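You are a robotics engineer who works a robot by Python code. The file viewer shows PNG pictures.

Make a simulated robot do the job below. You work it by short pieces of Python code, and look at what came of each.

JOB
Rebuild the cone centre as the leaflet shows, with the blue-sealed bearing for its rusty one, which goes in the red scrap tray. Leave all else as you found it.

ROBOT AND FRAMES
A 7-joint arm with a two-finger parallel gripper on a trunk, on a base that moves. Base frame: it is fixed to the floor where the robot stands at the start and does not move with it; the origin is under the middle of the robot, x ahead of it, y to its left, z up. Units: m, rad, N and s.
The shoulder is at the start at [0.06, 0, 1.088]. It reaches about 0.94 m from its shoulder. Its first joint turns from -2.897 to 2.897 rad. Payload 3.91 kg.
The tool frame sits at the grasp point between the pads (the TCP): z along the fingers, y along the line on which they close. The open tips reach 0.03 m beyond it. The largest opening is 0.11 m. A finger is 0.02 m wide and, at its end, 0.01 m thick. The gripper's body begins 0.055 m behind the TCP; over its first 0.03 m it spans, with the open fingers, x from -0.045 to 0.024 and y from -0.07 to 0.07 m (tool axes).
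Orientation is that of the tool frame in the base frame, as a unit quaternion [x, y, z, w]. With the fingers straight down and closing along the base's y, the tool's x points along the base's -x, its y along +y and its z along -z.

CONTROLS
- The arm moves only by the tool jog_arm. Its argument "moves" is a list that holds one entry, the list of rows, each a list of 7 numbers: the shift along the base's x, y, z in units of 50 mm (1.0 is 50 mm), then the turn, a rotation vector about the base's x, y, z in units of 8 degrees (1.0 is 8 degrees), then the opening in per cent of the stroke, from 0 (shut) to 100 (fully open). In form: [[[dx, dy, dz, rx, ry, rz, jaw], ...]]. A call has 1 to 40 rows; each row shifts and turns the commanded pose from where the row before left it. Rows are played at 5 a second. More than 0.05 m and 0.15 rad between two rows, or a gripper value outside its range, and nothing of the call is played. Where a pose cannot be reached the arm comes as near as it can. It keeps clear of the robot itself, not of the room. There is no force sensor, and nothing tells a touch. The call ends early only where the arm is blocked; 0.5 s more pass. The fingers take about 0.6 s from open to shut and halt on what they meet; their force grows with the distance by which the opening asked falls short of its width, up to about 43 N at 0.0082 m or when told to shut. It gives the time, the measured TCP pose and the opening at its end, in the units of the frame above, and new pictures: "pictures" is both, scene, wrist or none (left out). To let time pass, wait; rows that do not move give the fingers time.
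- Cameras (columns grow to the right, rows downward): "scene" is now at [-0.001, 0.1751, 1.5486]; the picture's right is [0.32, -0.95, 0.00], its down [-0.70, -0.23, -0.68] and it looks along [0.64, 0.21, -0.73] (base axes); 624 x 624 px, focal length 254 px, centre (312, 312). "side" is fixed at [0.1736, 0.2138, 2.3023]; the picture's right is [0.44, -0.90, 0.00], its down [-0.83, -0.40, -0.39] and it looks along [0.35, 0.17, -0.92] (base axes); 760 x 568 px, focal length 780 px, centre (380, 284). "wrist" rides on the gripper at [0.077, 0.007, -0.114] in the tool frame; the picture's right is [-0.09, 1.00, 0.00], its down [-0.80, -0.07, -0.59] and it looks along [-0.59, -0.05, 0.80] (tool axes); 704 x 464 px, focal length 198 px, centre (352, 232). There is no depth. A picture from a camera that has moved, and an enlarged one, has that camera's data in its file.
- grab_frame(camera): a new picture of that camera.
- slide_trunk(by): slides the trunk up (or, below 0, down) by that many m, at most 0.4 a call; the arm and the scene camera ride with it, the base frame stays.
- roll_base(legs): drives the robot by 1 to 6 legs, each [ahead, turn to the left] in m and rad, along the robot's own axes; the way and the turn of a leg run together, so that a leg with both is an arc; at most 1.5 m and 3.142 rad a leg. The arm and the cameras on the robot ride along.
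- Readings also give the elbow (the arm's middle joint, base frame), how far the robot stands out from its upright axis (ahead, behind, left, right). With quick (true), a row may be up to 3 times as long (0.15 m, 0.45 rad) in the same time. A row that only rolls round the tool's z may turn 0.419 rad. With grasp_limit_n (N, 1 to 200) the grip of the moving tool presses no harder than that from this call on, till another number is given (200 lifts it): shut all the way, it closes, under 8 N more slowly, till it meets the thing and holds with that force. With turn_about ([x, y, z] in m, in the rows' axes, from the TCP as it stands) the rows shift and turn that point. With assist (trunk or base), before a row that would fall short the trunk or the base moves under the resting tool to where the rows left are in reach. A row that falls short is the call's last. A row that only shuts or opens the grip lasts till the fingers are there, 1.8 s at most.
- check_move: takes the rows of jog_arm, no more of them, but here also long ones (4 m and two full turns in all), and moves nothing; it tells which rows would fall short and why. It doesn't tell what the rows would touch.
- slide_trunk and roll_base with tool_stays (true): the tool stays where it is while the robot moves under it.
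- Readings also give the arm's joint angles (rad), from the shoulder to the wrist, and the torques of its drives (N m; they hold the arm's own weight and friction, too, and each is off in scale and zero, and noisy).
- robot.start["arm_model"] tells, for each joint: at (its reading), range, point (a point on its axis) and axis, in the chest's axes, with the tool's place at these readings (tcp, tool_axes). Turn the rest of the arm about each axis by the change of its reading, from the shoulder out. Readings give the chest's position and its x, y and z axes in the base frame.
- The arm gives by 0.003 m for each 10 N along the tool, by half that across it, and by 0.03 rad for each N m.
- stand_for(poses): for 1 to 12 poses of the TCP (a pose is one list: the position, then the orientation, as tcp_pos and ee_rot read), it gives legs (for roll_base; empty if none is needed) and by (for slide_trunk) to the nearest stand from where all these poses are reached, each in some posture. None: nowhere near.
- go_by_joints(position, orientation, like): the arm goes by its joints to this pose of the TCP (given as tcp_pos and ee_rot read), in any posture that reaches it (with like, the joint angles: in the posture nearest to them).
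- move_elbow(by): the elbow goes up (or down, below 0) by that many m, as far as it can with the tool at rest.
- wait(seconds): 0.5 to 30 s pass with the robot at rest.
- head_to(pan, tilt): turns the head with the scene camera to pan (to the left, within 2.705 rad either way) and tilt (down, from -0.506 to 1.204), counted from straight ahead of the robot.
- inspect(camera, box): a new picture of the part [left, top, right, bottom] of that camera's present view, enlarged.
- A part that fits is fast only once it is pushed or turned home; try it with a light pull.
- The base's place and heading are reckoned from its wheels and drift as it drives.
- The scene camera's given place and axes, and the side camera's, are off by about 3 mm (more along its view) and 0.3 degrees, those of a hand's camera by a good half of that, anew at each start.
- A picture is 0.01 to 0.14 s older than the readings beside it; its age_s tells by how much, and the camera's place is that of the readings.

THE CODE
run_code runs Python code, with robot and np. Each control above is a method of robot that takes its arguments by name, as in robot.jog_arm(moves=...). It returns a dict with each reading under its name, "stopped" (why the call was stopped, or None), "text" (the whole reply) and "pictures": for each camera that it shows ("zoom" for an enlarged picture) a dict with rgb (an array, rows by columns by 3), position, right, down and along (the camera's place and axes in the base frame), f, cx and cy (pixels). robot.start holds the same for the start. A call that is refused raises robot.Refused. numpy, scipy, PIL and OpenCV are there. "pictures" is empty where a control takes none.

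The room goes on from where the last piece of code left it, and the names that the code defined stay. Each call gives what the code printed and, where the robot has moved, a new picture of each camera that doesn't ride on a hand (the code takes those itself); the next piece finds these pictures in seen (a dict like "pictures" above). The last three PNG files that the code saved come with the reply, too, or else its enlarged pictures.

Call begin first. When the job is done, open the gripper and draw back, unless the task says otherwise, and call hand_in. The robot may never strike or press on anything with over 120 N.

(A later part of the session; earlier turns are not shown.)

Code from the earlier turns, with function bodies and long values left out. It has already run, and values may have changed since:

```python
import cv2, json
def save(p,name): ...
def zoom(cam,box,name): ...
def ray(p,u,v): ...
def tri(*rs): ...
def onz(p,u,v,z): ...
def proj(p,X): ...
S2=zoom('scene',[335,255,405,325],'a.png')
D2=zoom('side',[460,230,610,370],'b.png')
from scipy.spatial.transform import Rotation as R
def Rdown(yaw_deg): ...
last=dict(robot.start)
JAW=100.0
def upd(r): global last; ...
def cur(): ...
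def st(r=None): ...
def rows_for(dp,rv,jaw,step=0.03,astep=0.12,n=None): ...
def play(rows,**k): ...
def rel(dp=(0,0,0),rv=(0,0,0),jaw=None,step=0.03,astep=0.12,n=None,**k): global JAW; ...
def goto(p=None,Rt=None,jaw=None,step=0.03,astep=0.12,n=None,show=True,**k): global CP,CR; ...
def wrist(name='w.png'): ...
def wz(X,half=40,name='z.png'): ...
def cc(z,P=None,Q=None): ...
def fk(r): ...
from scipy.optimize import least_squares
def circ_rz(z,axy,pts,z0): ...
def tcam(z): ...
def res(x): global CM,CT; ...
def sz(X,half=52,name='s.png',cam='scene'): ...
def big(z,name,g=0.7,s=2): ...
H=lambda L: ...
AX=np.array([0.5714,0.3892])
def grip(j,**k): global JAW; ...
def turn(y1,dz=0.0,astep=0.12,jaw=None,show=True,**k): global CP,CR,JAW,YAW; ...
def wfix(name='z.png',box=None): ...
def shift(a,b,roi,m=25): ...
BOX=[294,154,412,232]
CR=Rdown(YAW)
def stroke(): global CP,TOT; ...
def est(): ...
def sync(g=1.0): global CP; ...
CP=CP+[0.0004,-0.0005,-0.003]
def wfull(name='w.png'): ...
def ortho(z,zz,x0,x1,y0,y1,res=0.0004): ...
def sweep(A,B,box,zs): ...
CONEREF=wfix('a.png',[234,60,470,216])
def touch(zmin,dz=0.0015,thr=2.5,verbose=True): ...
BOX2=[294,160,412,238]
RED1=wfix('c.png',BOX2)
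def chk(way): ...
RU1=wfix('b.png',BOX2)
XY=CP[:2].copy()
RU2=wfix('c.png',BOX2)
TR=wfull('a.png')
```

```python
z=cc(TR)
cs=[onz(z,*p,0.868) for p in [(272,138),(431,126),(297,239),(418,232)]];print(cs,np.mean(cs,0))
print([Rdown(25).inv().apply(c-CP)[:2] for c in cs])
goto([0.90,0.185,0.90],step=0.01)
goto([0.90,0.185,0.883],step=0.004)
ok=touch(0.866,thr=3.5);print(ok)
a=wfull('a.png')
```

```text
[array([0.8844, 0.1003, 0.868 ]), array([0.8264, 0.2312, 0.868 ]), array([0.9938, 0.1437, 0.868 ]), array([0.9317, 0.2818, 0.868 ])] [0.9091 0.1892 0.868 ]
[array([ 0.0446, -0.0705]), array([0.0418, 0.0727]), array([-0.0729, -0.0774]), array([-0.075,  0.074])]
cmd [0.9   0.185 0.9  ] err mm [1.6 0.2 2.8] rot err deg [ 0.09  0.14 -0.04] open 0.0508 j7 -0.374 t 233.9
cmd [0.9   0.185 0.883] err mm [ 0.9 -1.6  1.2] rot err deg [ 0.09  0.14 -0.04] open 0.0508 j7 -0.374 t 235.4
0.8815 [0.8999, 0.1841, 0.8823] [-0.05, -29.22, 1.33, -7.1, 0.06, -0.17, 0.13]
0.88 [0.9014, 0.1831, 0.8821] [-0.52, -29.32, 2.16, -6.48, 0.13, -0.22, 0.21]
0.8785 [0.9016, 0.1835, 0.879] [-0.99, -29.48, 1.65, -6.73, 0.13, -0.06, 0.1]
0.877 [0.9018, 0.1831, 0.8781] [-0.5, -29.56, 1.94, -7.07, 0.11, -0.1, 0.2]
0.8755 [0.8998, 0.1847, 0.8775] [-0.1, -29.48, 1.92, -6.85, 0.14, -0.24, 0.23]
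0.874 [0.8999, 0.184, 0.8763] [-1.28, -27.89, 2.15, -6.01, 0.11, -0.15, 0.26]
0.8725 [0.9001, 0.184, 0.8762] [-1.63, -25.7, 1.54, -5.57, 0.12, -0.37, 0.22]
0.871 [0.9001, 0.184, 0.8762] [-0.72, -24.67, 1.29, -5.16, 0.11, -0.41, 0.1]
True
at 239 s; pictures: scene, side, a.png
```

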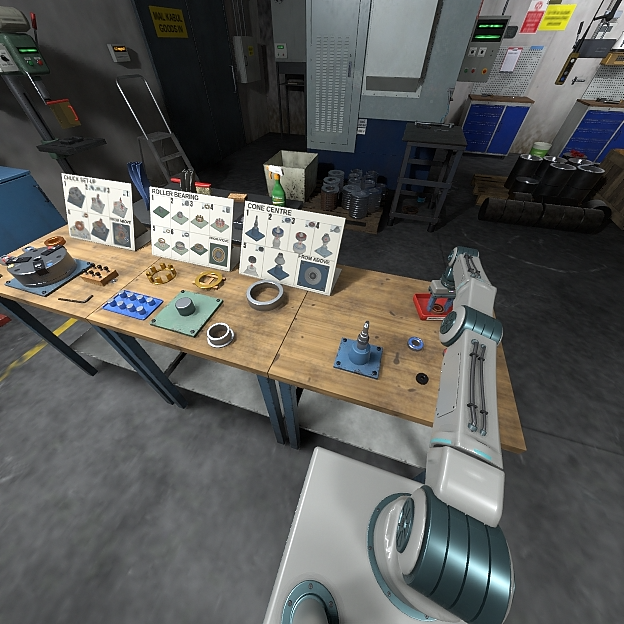

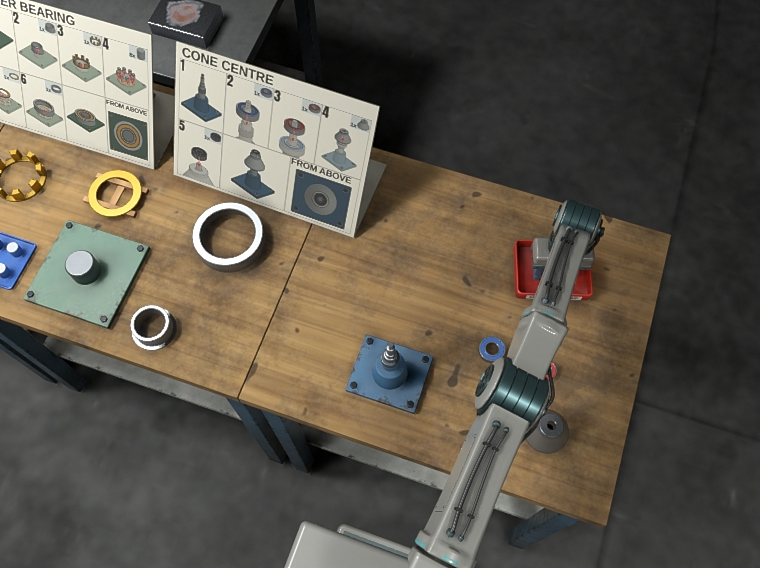

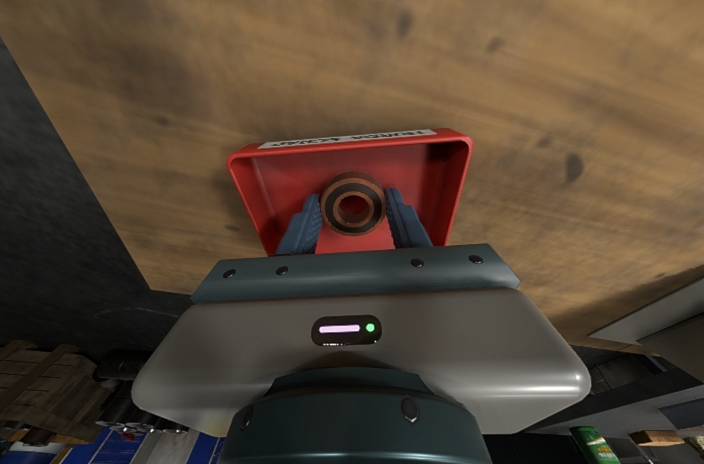

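```python
goto(CP+[0,0,0.003])
grip(64)
goto([0.897,0.184,0.95],step=0.01);sync(0.6)
a=wfull('a.png')
goto([0.703,0.232,0.95],0,step=0.02,jaw=68);YAW=0;sync(0.4)
goto([0.703,0.232,0.905],step=0.01);sync(0.4)
BL0=wfix('b.png',BOX);big(BL0,'b.png',0.8)
```

```text
cmd [0.9   0.185 0.874] err mm [ 0.1 -1.1  2.3] rot err deg [-0.02  0.11 -0.04] open 0.0508 j7 -0.377 t 239.9
cmd [0.897 0.184 0.95 ] err mm [-1.1 -0.7  0.6] rot err deg [ 0.09  0.14 -0.04] open 0.0698 j7 -0.375 t 242.5
sync mm [-1.4 -0.7  0.8]
cmd [0.703 0.232 0.95 ] err mm [ 1.2 -0.9  2.2] rot err deg [-0.11  0.    0.11] open 0.0751 j7 0.225 t 245.0
sync mm [ 1.4 -1.   1.6]
cmd [0.703 0.232 0.905] err mm [ 0.8 -1.1 -1. ] rot err deg [-0.11  0.    0.23] open 0.0751 j7 0.232 t 246.4
sync mm [ 0.7 -1.4 -0. ]
at 246 s; pictures: scene, side, a.png, b.png
```

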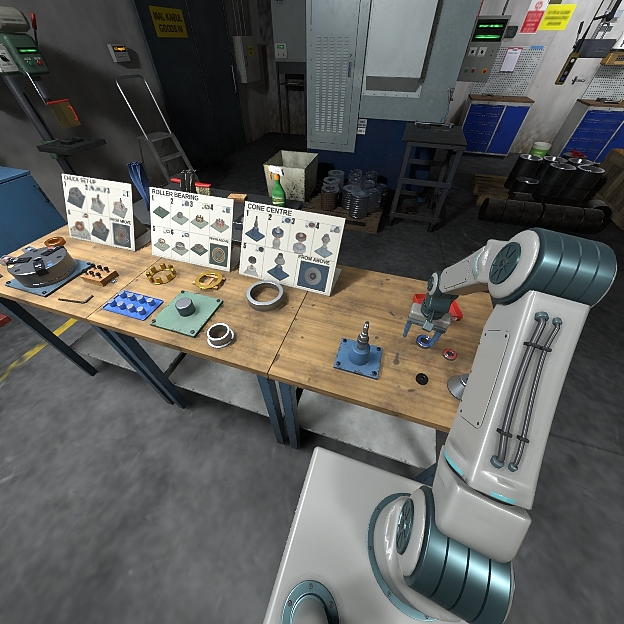

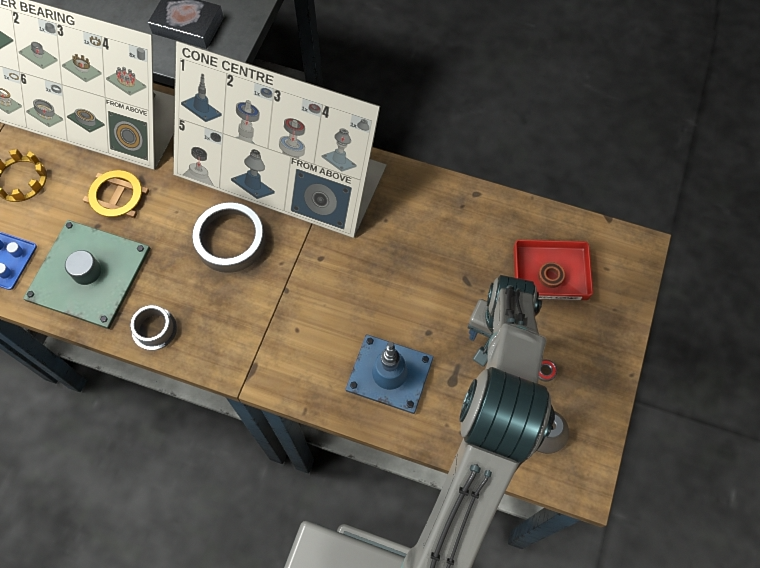

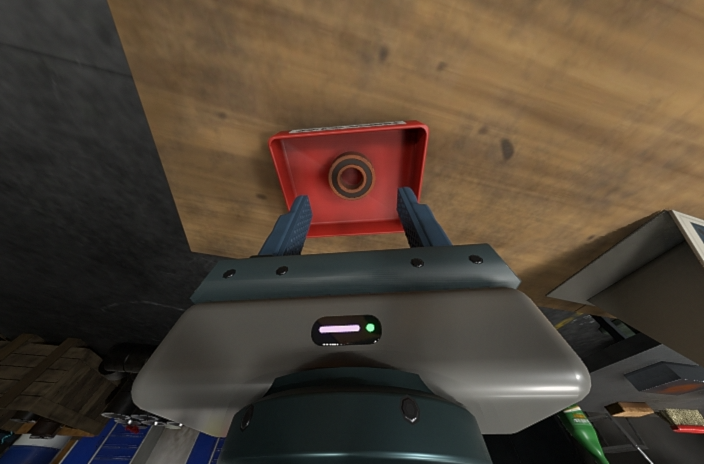

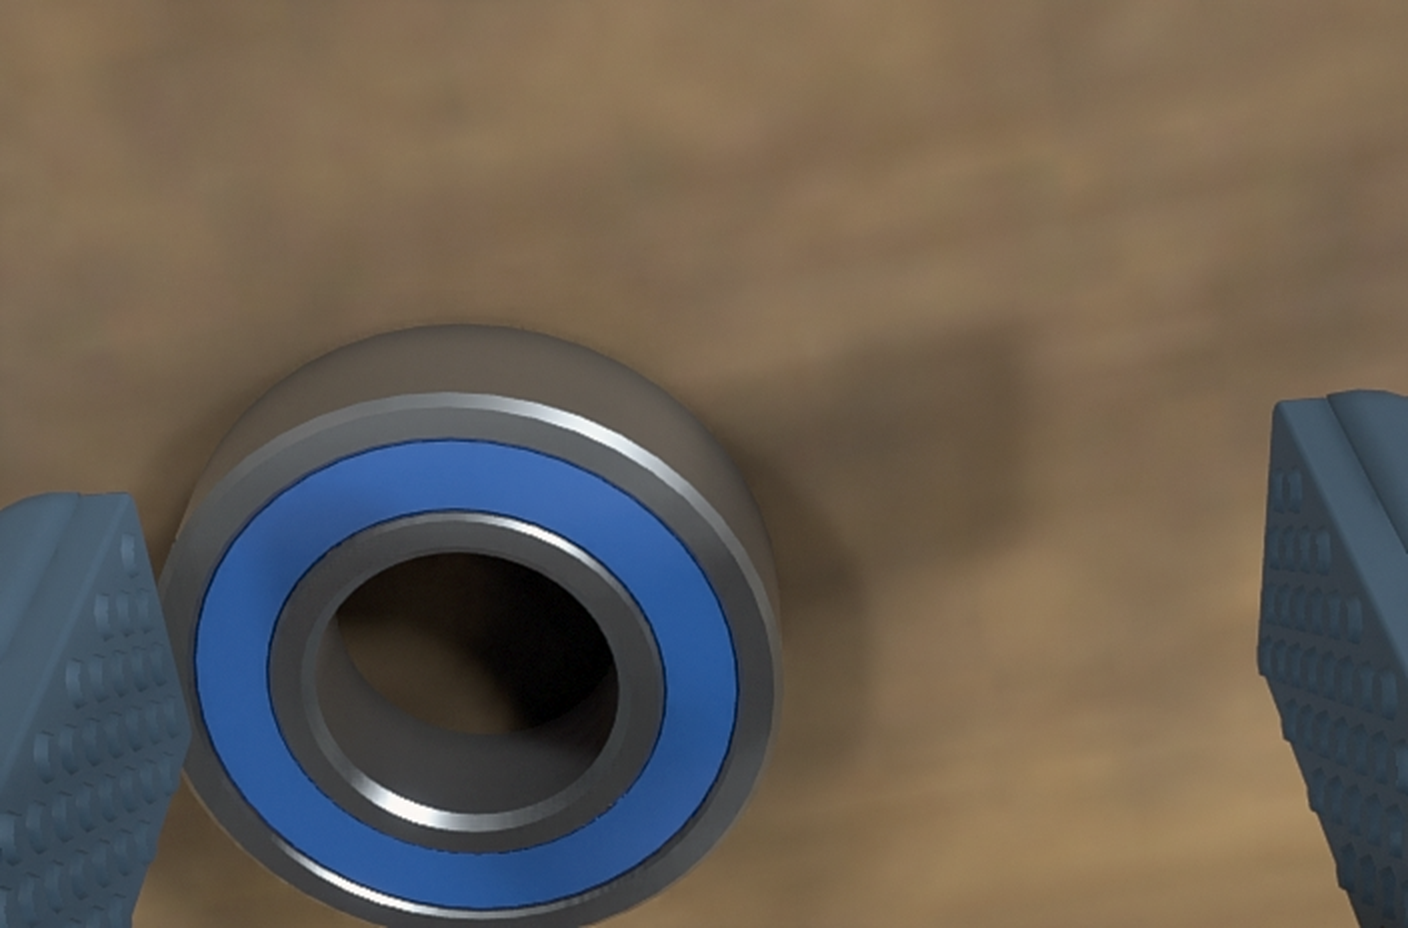

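```python
z=cc(BL0);print(onz(z,467/2,680/2,0.854))
print('old scene',onz(S2,168,450,0.854),'old side',onz(D2,207,480,0.854))
print('CONEREF',onz(cc(CONEREF),160,440,0.854))
s=sz([0.70,0.22,0.86],30,'a.png');print(proj(s,[0.703,0.232,0.854]))
print(last['text'])
```

```text
[0.7221 0.2105 0.854 ]
old scene [0.6917 0.2369 0.854 ] old side [0.6987 0.2264 0.854 ]
CONEREF [0.6993 0.2328 0.854 ]
[270.7998 311.818 ]
clock: 246.4
tcp_pos: [0.7038, 0.2309, 0.904]
ee_rot: [-0.002, 1.0, -0.001, 0.0]
opening: 0.0751
joint angles: [0.115, 0.726, 0.154, 1.71, -0.157, 0.719, 0.232]
joint torques: [-0.99, -21.16, 1.13, -5.17, 0.16, 0.04, 0.24]
elbow: [0.4531, 0.1783, 1.348]
joints allow a turn about the tool's z of: [3.665, -3.84]
trunk travel left (down, up): [-0.533, 0.077]
robot x, y, heading: [0.1039, 0.1669, 0.115]
stands out: [0.647, 0.259, 0.267, 0.258]
chest position: [0.1112, 0.164, 1.0894]
chest axes: [[0.9933, 0.1154, 0.0], [-0.1154, 0.9933, -0.0001], [0.0, 0.0001, 1.0]]
head pan, tilt: [0.321, 0.824]
at 247 s; pictures: a.png
```

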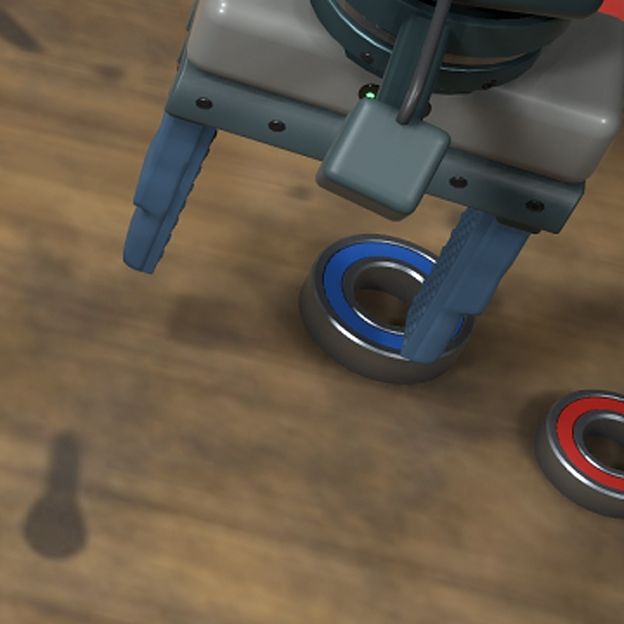

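```python
def seal(z,col,zz,world=True):
    im=z['rgb'].astype(float);r,g,b=im[...,0],im[...,1],im[...,2]
    m=((b>1.7*r)&(b>1.35*g)&(b>40)&(b-g>25)) if col=='b' else ((r>2.3*g)&(r>2.3*b)&(r>40))
    m=cv2.morphologyEx(m.astype(np.uint8),cv2.MORPH_OPEN,np.ones((3,3),np.uint8))
    cs,_=cv2.findContours(m,cv2.RETR_EXTERNAL,cv2.CHAIN_APPROX_NONE)
    c=max(cs,key=cv2.contourArea)[:,0,:]+0.5
    hull=cv2.convexHull(c.astype(np.float32));
    c=np.array([p for p in c if abs(cv2.pointPolygonTest(hull,(float(p[0]),float(p[1])),True))<1.5 and 2<p[0]<701 and 2<p[1]<461])
    cam=cc(z) if world else tcam(z)
    P=np.array([onz(cam,u,v,zz)[:2] for u,v in c])
    s=least_squares(lambda x:np.linalg.norm(P-x[:2],axis=1)-x[2],[*P.mean(0),0.02],loss='soft_l1',f_scale=0.0001)
    return s.x,np.median(np.abs(s.fun))
print(seal(BL0,'b',0.854))
print('rusty ref in tool',[onz(tcam(RU2),*p,0.018) for p in [(184,290),(524,285),(354,138),(354,434)]])
c=seal(BL0,'b',0.854)[0]
goto([c[0],c[1],0.905],step=0.01)
goto([c[0],c[1],0.89],step=0.006)
BL1=wfix('b.png',BOX2);print(seal(BL1,'b',0.854),CP)
sz([0.66,0.17,0.86],60,'a.png');
```

```text
(array([0.723 , 0.2104, 0.0219]), np.float64(4.003240623351098e-05))
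rusty ref in tool [array([ 0.0027, -0.0217,  0.018 ]), array([-0.0003,  0.0219,  0.018 ]), array([0.0213, 0.0018, 0.018 ]), array([-0.0222, -0.0018,  0.018 ])]
cmd [0.723  0.2104 0.905 ] err mm [0.7 0.1 1.4] rot err deg [-0.11  0.    0.23] open 0.0751 j7 0.185 t 247.6
cmd [0.723  0.2104 0.89  ] err mm [ 1.2 -0.2  0.4] rot err deg [-0.11  0.    0.23] open 0.0751 j7 0.19 t 248.5
(array([0.7417, 0.1875, 0.0217]), np.float64(4.094398031163557e-05)) [0.723  0.2104 0.89  ]
at 248 s; pictures: scene, side, b.png, a.png
```

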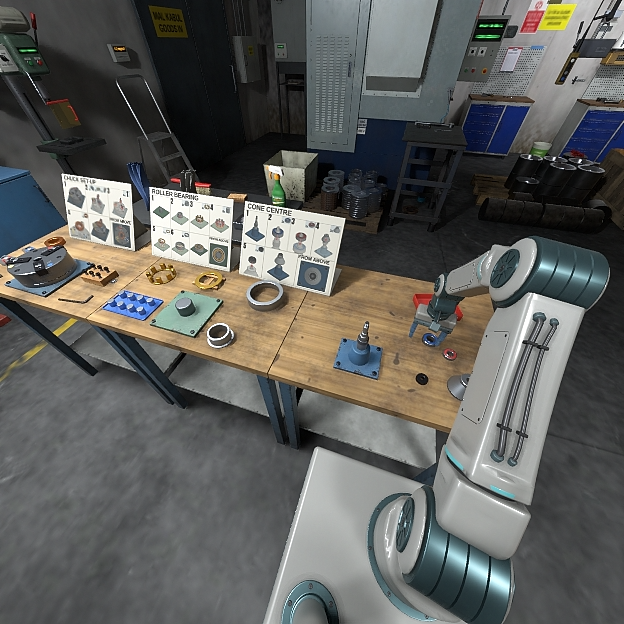

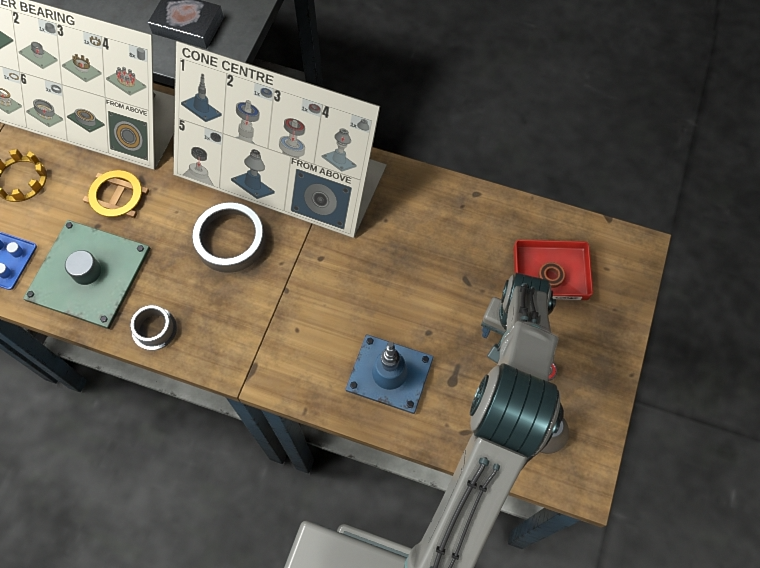

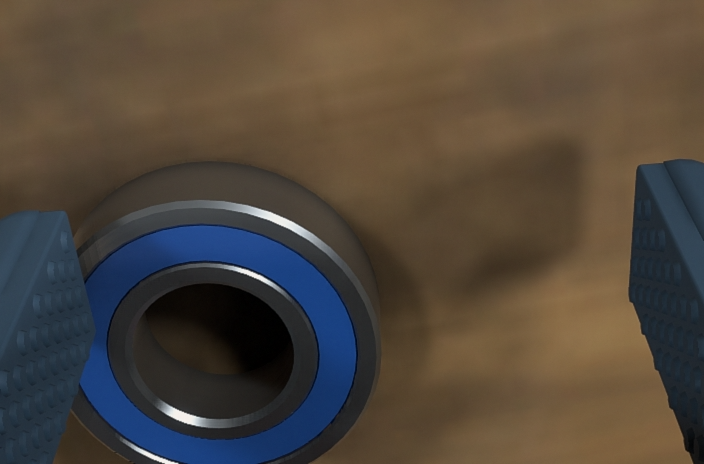

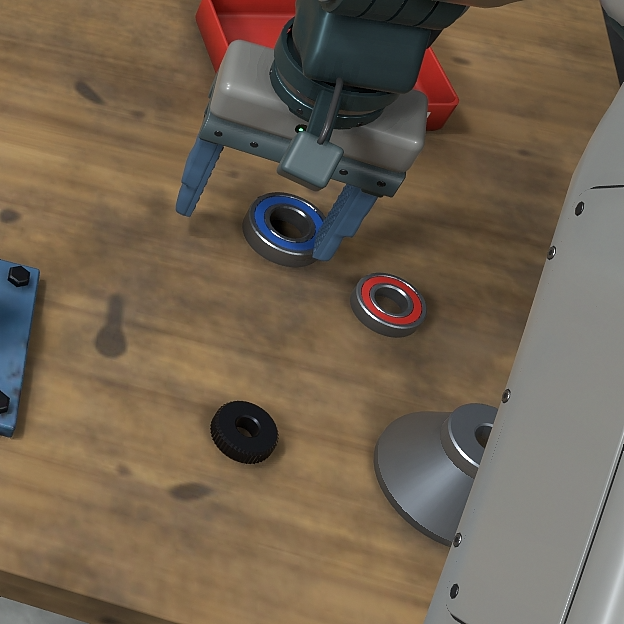

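```python
for i in range(3):
    upd(robot.wait(seconds=0.5))
    b=wfix('b.png',[264,150,412,248]);print(last['clock'],seal(b,'b',0.854))
```

```text
249.0 (array([0.7417, 0.1876, 0.0217]), np.float64(5.4819119296575444e-05))
249.5 (array([0.7416, 0.1876, 0.0217]), np.float64(5.047425921680948e-05))
250.0 (array([0.7416, 0.1876, 0.0217]), np.float64(5.110654007864368e-05))
at 250 s; pictures: scene, side, b.png
```

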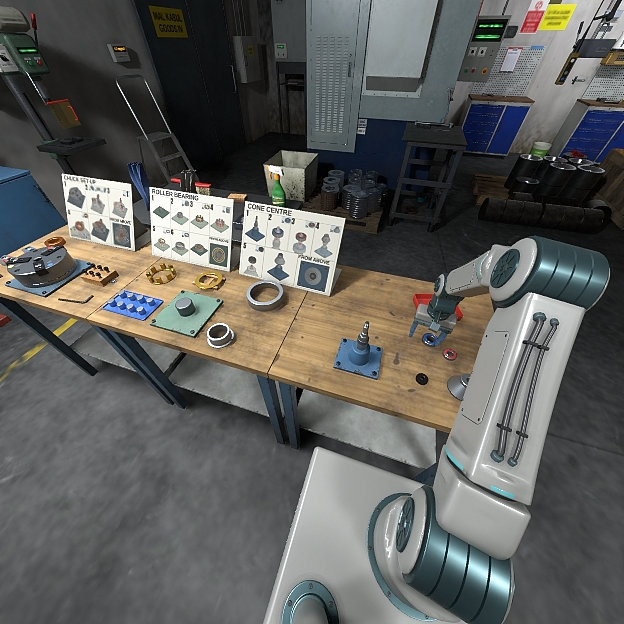

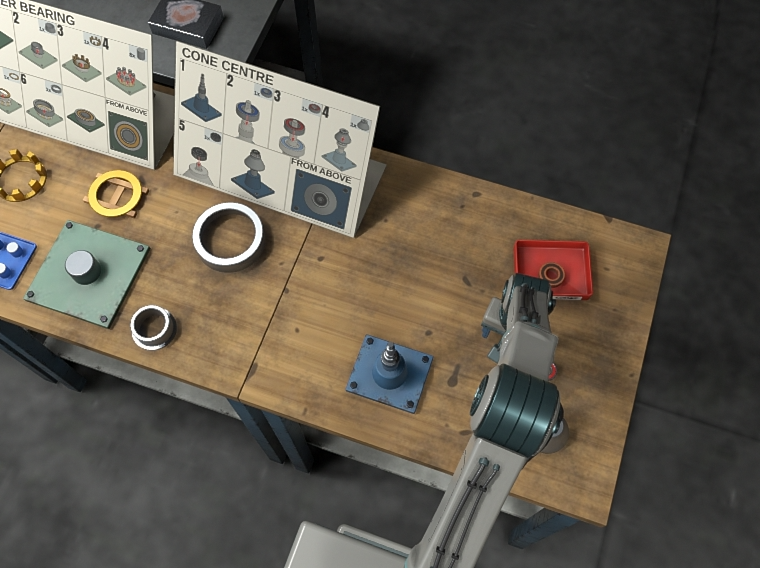

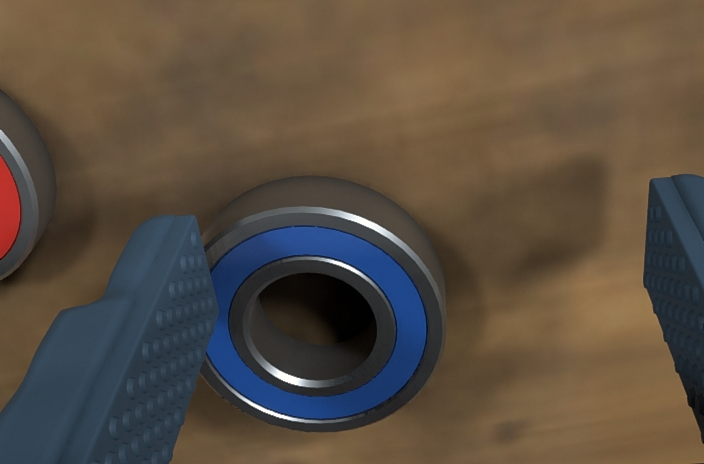

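```python
goto(CP+[0,0,0.015],step=0.008)
goto([0.7416,0.1876,0.905],20,step=0.01,jaw=64);YAW=20
upd(robot.wait(seconds=0.7))
b=wfix('a.png',BOX);c=seal(b,'b',0.854)[0];print(c,CP)
if np.linalg.norm(c[:2]-CP[:2])<0.004:
    goto([c[0],c[1],0.888],step=0.005);upd(robot.wait(seconds=0.7))
    b=wfix('b.png',BOX2);c=seal(b,'b',0.854)[0];print(c,CP)
```

```text
cmd [0.723  0.2104 0.905 ] err mm [0.1 0.4 0.5] rot err deg [-0.11  0.    0.23] open 0.0751 j7 0.187 t 250.7
cmd [0.7416 0.1876 0.905 ] err mm [0.5 0.7 0.1] rot err deg [0.   0.   0.28] open 0.0703 j7 -0.152 t 251.9
[0.743  0.1873 0.0219] [0.7416 0.1876 0.905 ]
cmd [0.743  0.1873 0.888 ] err mm [-0.1  1.4 -0.7] rot err deg [-0.02  0.11  0.15] open 0.0703 j7 -0.148 t 253.6
[0.7437 0.1876 0.0218] [0.743  0.1873 0.888 ]
at 254 s; pictures: scene, side, a.png, b.png
```

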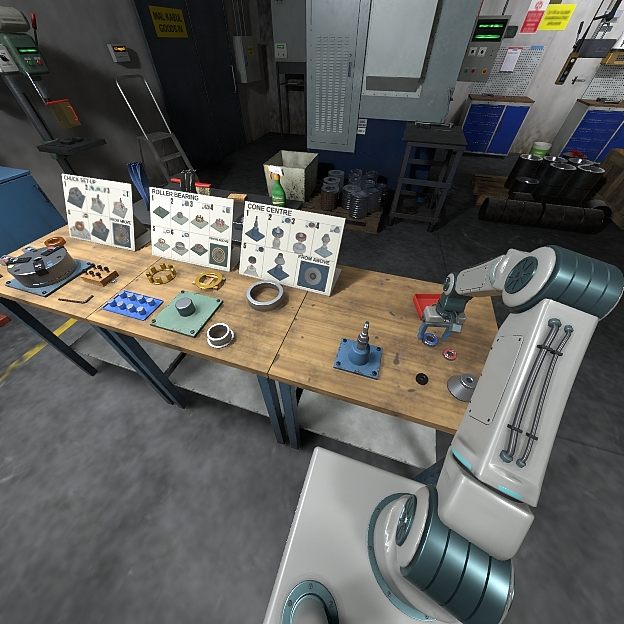

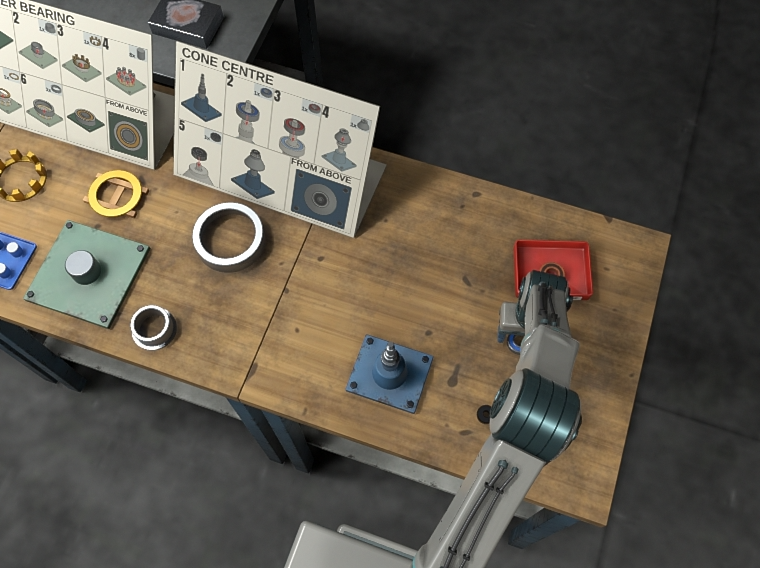

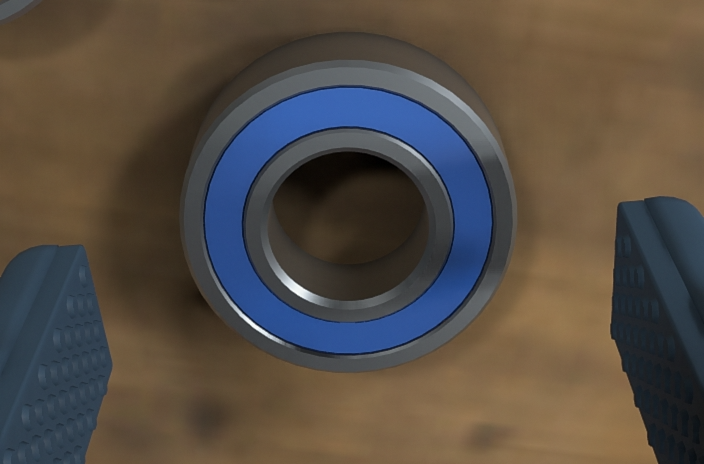

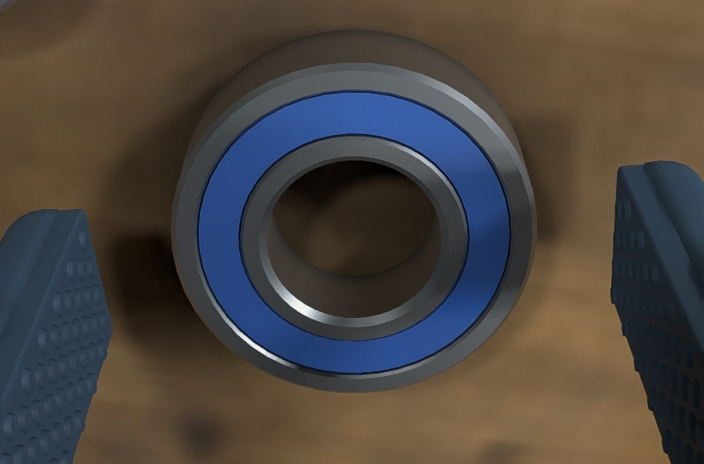

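```python
goto([0.7433,0.1874,0.872],step=0.004)
b=wfix('a.png',BOX2);c=seal(b,'b',0.854)[0];print(c,CP)
assert np.linalg.norm(c[:2]-CP[:2])<0.003
grip(0);st()
goto(CP+[0,0,0.03],step=0.005)
BL2=wfix('b.png',BOX2);print(seal(BL2,'b',0.018,False))
print('red ref',seal(RED1,'r',0.0205,False))
```

```text
cmd [0.7433 0.1874 0.872 ] err mm [-0.6 -0.5  1.2] rot err deg [-0.02  0.11  0.15] open 0.0703 j7 -0.145 t 255.7
[0.7427 0.1869 0.0217] [0.7433 0.1874 0.872 ]
t 256.7 p [0.7426 0.1869 0.873 ] eul [-0.09  0.13 20.15] open 0.0511 q [0.234, 0.862, 0.22, 1.555, -0.248, 0.752, -0.143] tau [-0.07, -22.65, 2.81, -4.51, 0.14, -0.32, 0.16] chest [0.1112, 0.1639, 1.0894]
cmd [0.7433 0.1874 0.902 ] err mm [-0.1 -0.6  1. ] rot err deg [-0.13  0.09  0.15] open 0.0511 j7 -0.136 t 258.7
(array([0.0005, 0.    , 0.0217]), np.float64(6.118626835395144e-05))
red ref (array([ 0.0004, -0.    ,  0.0174]), np.float64(4.685721563367842e-05))
at 259 s; pictures: scene, side, a.png, b.png
```

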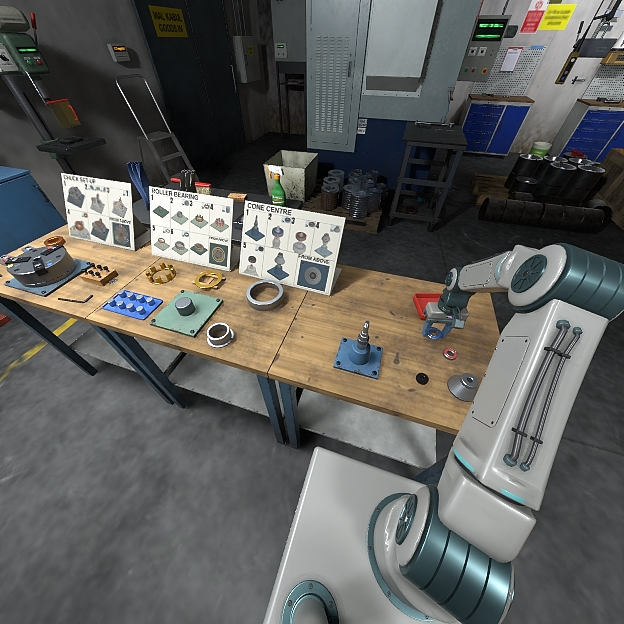

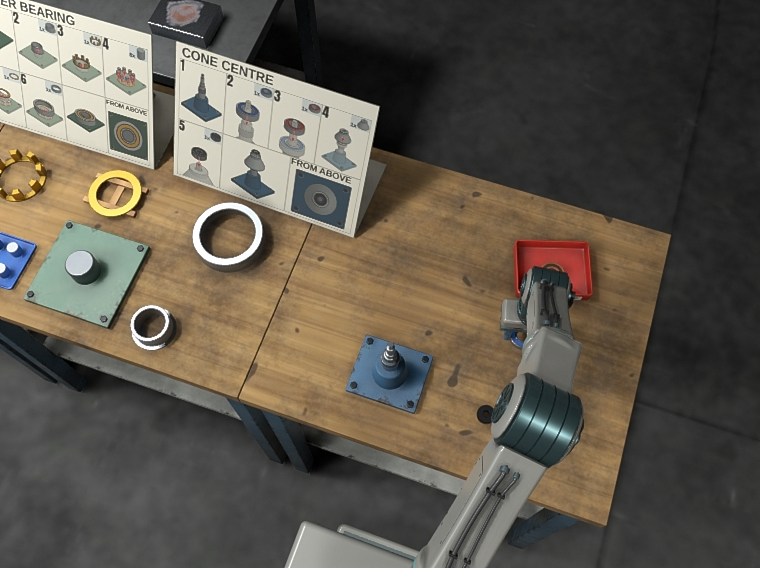

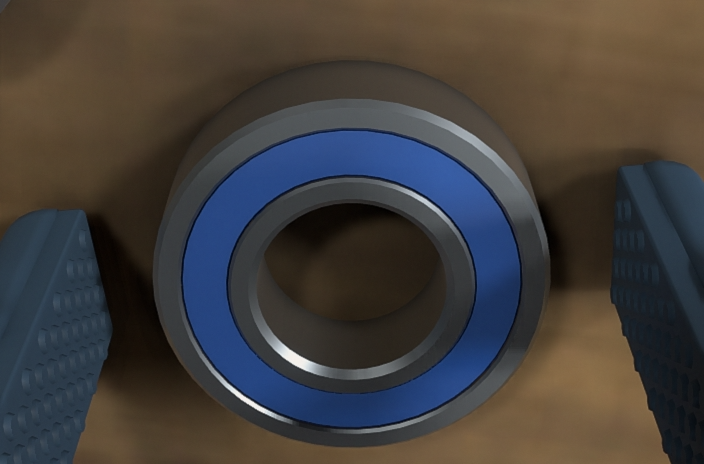

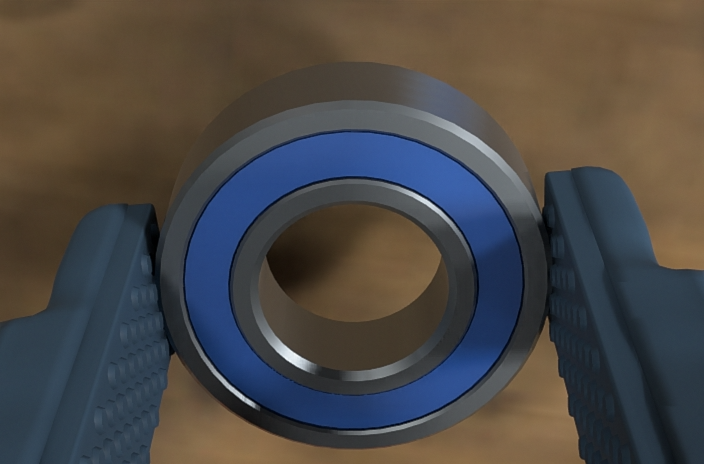

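```python
goto([0.7433,0.1874,1.075],step=0.025);sync(0.3)
goto([0.5714,0.3897,1.075],0,step=0.025);YAW=0;sync(0.3)
a=wfix('a.png',BOX2)
print('bolts vs rusty ref',shift(RU2,a,(545,15,610,75)),shift(RU2,a,(150,85,200,150)),'spindle',shift(RU2,a,(275,5,430,62)))
goto([0.5714,0.3897,1.04],step=0.005)
b=wfix('b.png',BOX2);big(b,'b.png',0.8)
```

```text
cmd [0.7433 0.1874 1.075 ] err mm [0.2 1.2 1.9] rot err deg [-0.13  0.09  0.28] open 0.0511 j7 -0.195 t 260.6
sync mm [0.2 1.5 1.1]
cmd [0.5714 0.3897 1.075 ] err mm [ 0.5 -1.6  2. ] rot err deg [0.   0.   0.34] open 0.0511 j7 0.593 t 263.2
sync mm [ 0.3 -1.6  1.8]
bolts vs rusty ref (5, 1, 0.98) (4, 2, 0.93) spindle (8, 2, 0.98)
cmd [0.5714 0.3897 1.04  ] err mm [-0.1  0.   1.3] rot err deg [0.11 0.   0.34] open 0.0511 j7 0.614 t 265.2
at 265 s; pictures: scene, side, a.png, b.png
```

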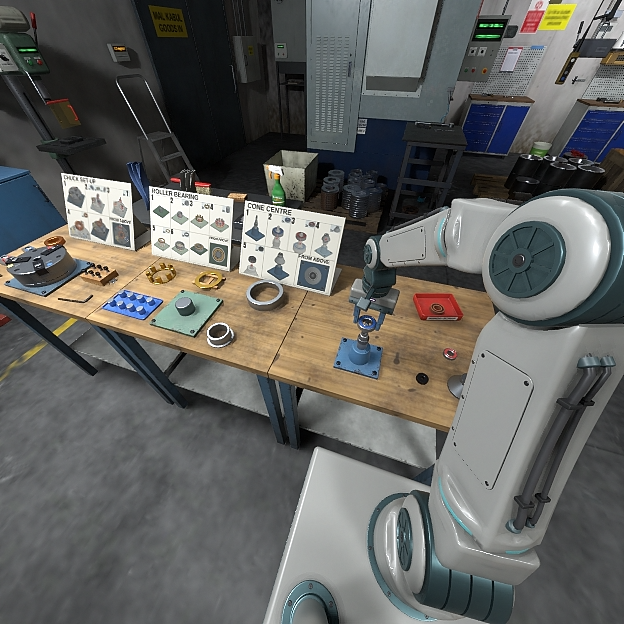

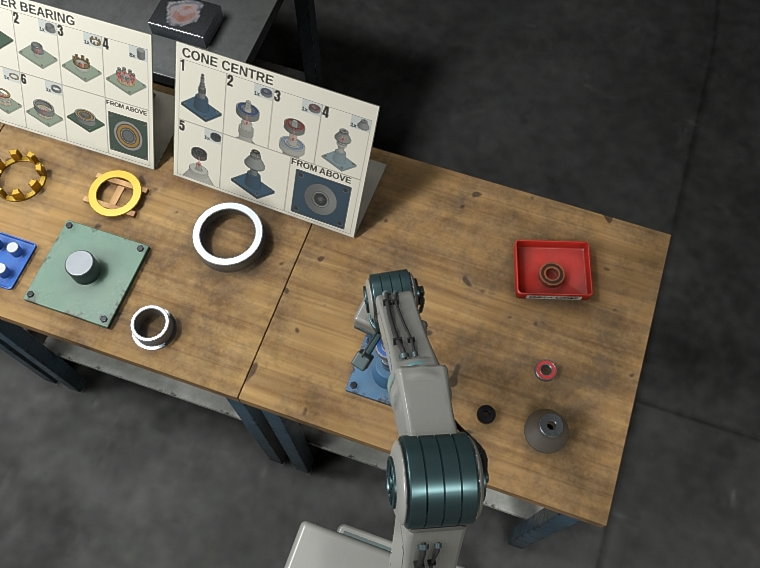

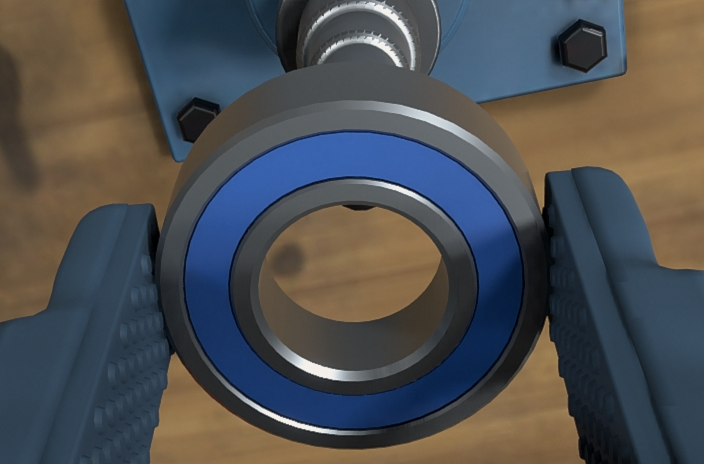

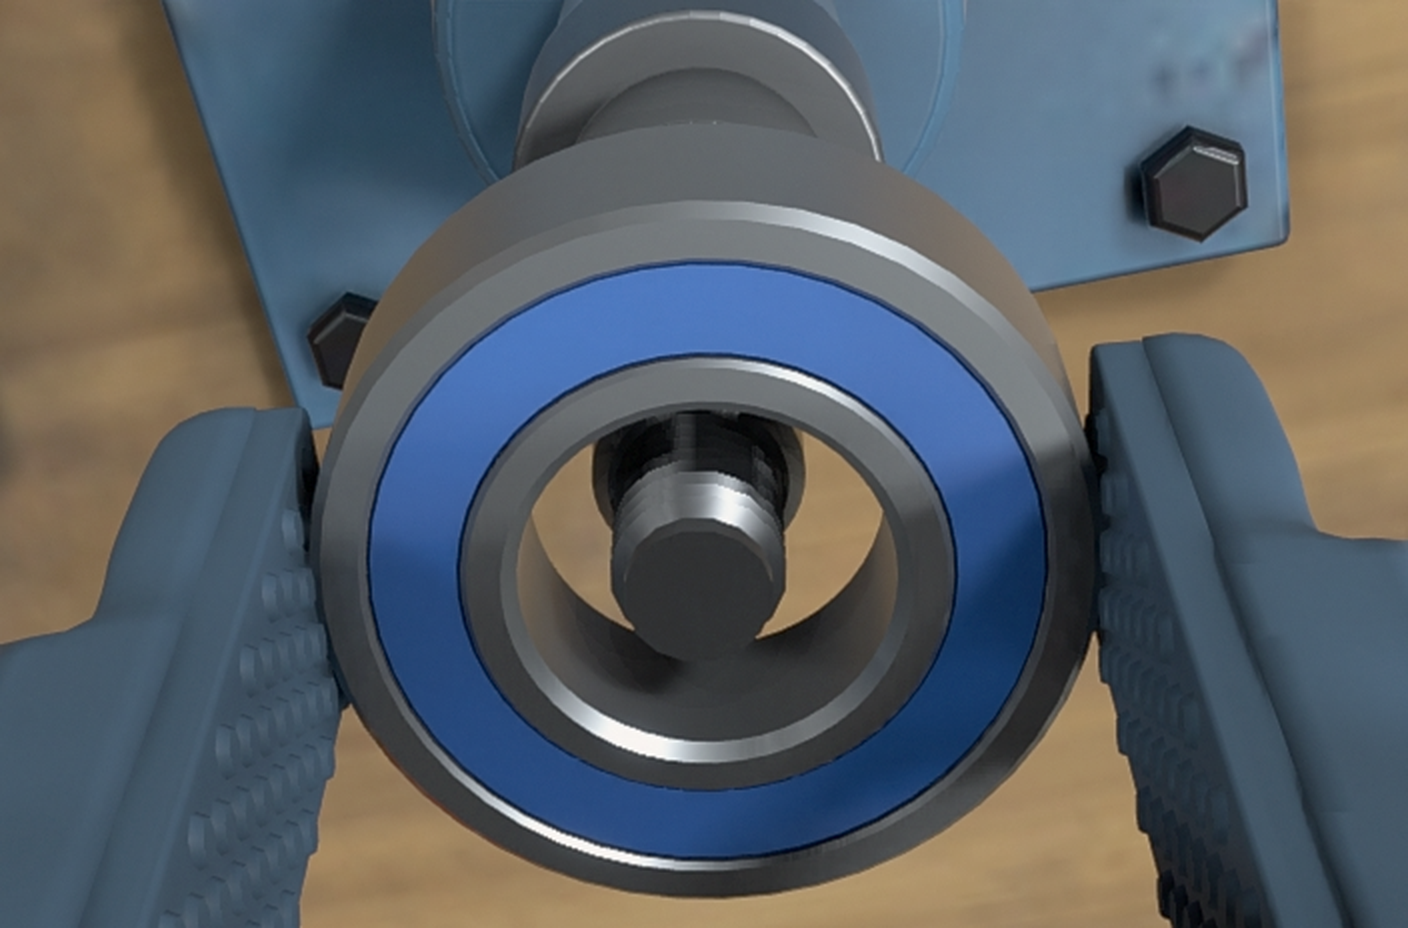

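```python
print(onz(tcam(b),698/2,595/2,0.019))
goto([0.5724,0.3892,1.03],step=0.004)
goto([0.5724,0.3892,1.005],step=0.004);print(last['joint torques'])
b=wfix('b.png',[294,170,412,248]);big(b,'b.png',0.7)
```

```text
[-0.0008 -0.0007  0.019 ]
cmd [0.5724 0.3892 1.03  ] err mm [ 0.8 -1.   2.3] rot err deg [0.11 0.   0.34] open 0.0511 j7 0.614 t 266.0
cmd [0.5724 0.3892 1.005 ] err mm [-0.3 -0.5  0.2] rot err deg [0.11 0.   0.34] open 0.0511 j7 0.63 t 268.0
[-0.31, -15.84, 1.75, -5.18, 0.14, -0.22, 0.14]
at 268 s; pictures: scene, side, b.png
```

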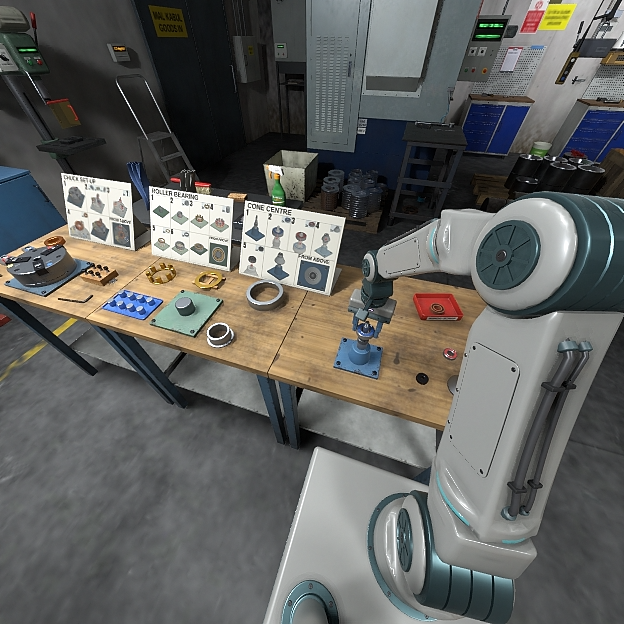

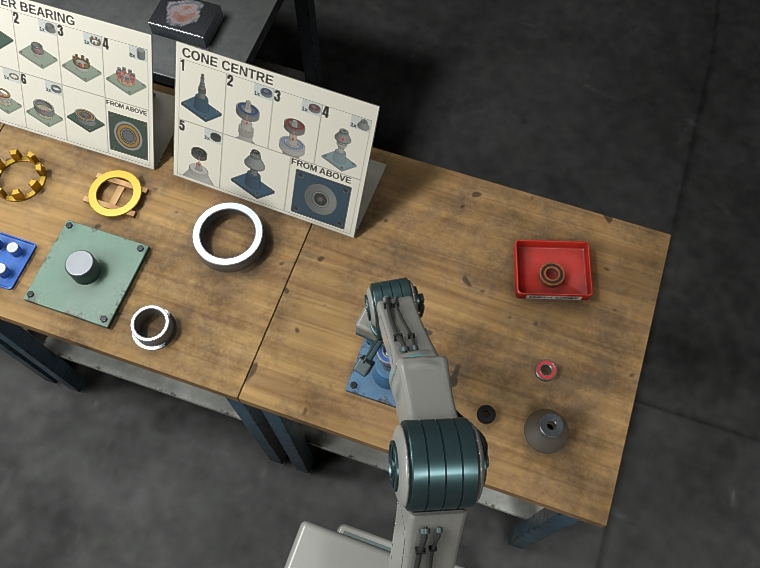

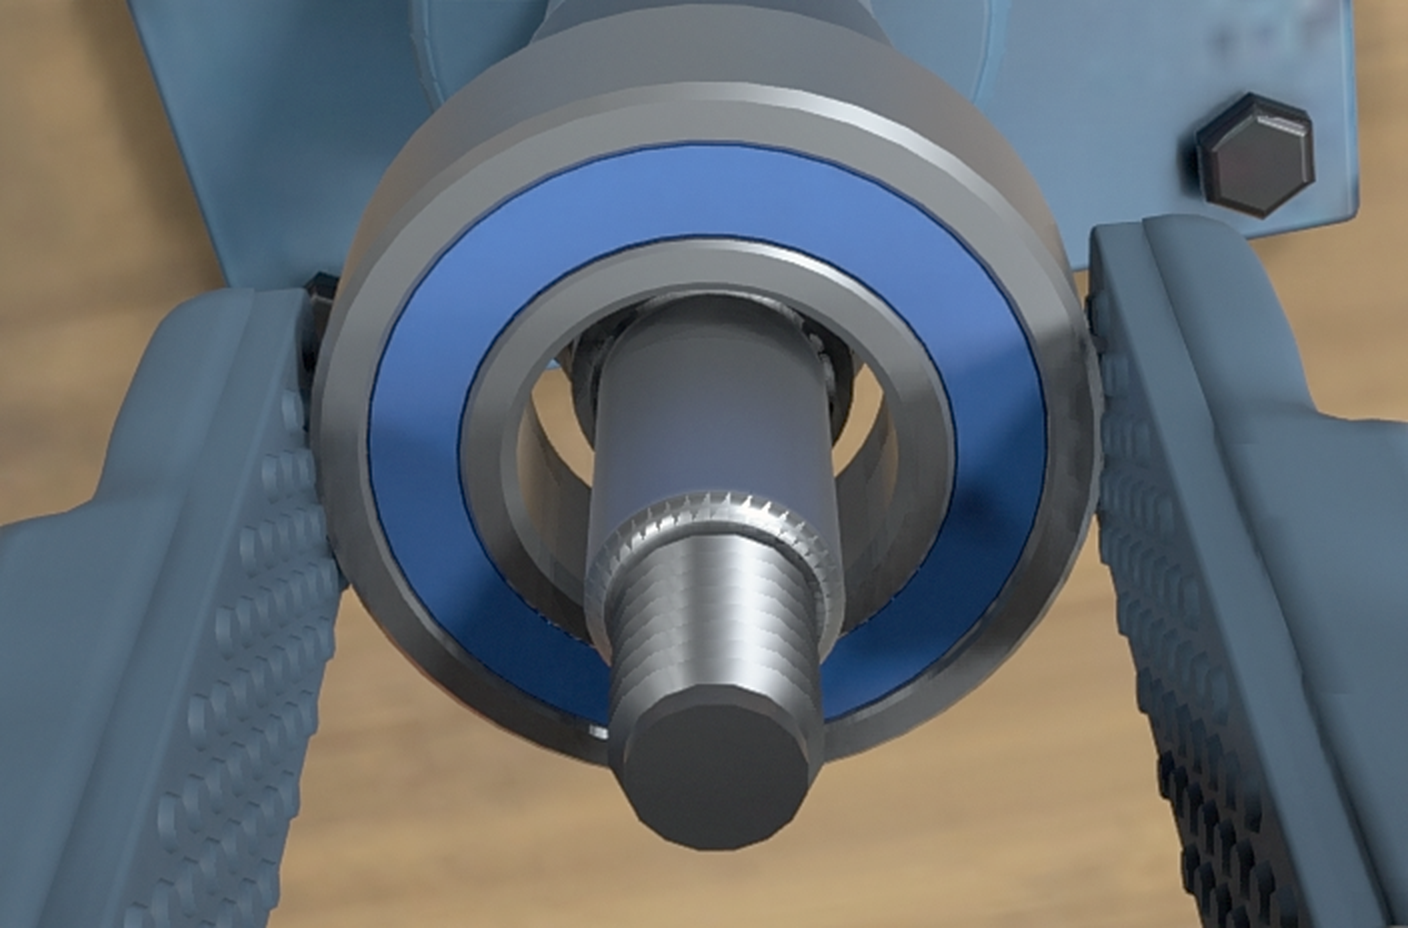

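```python
print(onz(tcam(b),716/2,777/2,1.005-1.022))
ok=touch(0.978,dz=0.0015,thr=3.0);print(ok)
b=wfix('b.png',BOX2);save(RU1,'a.png');s=sz([*AX,0.97],26,'c.png')
```

```text
[ 0.0019  0.0004 -0.017 ]
1.0035 [0.5731, 0.3891, 1.0026] [-0.49, -16.34, 2.02, -5.52, 0.11, -0.07, 0.2]
1.002 [0.5732, 0.3887, 1.0007] [-0.69, -15.45, 1.85, -5.95, 0.05, -0.01, 0.18]
1.0005 [0.5717, 0.3901, 1.0014] [-0.83, -15.93, 1.74, -5.29, 0.04, -0.2, 0.17]
0.999 [0.5737, 0.3896, 0.9982] [-0.66, -15.52, 2.36, -5.45, 0.06, -0.25, 0.13]
0.9975 [0.5726, 0.3886, 0.9985] [0.08, -15.75, 1.93, -4.69, 0.08, -0.16, 0.18]
0.996 [0.5733, 0.3896, 0.9974] [0.41, -14.98, 1.91, -5.63, 0.0, -0.45, 0.16]
0.9945 [0.5731, 0.3896, 0.9971] [1.31, -13.37, 1.36, -4.05, -0.27, -0.39, 0.05]
0.993 [0.5728, 0.39, 0.9937] [0.32, -15.38, 0.9, -5.15, -0.34, -0.27, 0.2]
0.9915 [0.5728, 0.389, 0.992] [0.57, -15.94, 0.93, -6.59, -0.29, -0.64, 0.08]
0.99 [0.5722, 0.3891, 0.9916] [-0.41, -16.04, 0.82, -5.64, -0.17, -0.34, 0.18]
0.9885 [0.5717, 0.3897, 0.9892] [0.03, -16.01, 1.77, -5.81, 0.03, -0.19, 0.15]
0.987 [0.5722, 0.389, 0.9861] [-0.68, -16.29, 1.9, -4.95, 0.03, -0.16, 0.17]
0.9855 [0.5721, 0.3887, 0.9856] [0.95, -15.12, 0.84, -4.94, -0.23, -0.17, 0.11]
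0.984 [0.5723, 0.389, 0.9845] [0.91, -15.96, 0.49, -5.18, -0.41, -0.1, 0.24]
0.9825 [0.5722, 0.389, 0.9841] [0.71, -13.83, 0.69, -4.39, -0.46, -0.09, 0.22]
0.981 [0.5722, 0.3891, 0.984] [0.33, -11.34, -0.05, -3.69, -0.45, -0.23, 0.17]
True
at 276 s; pictures: scene, side, b.png, a.png, c.png
```

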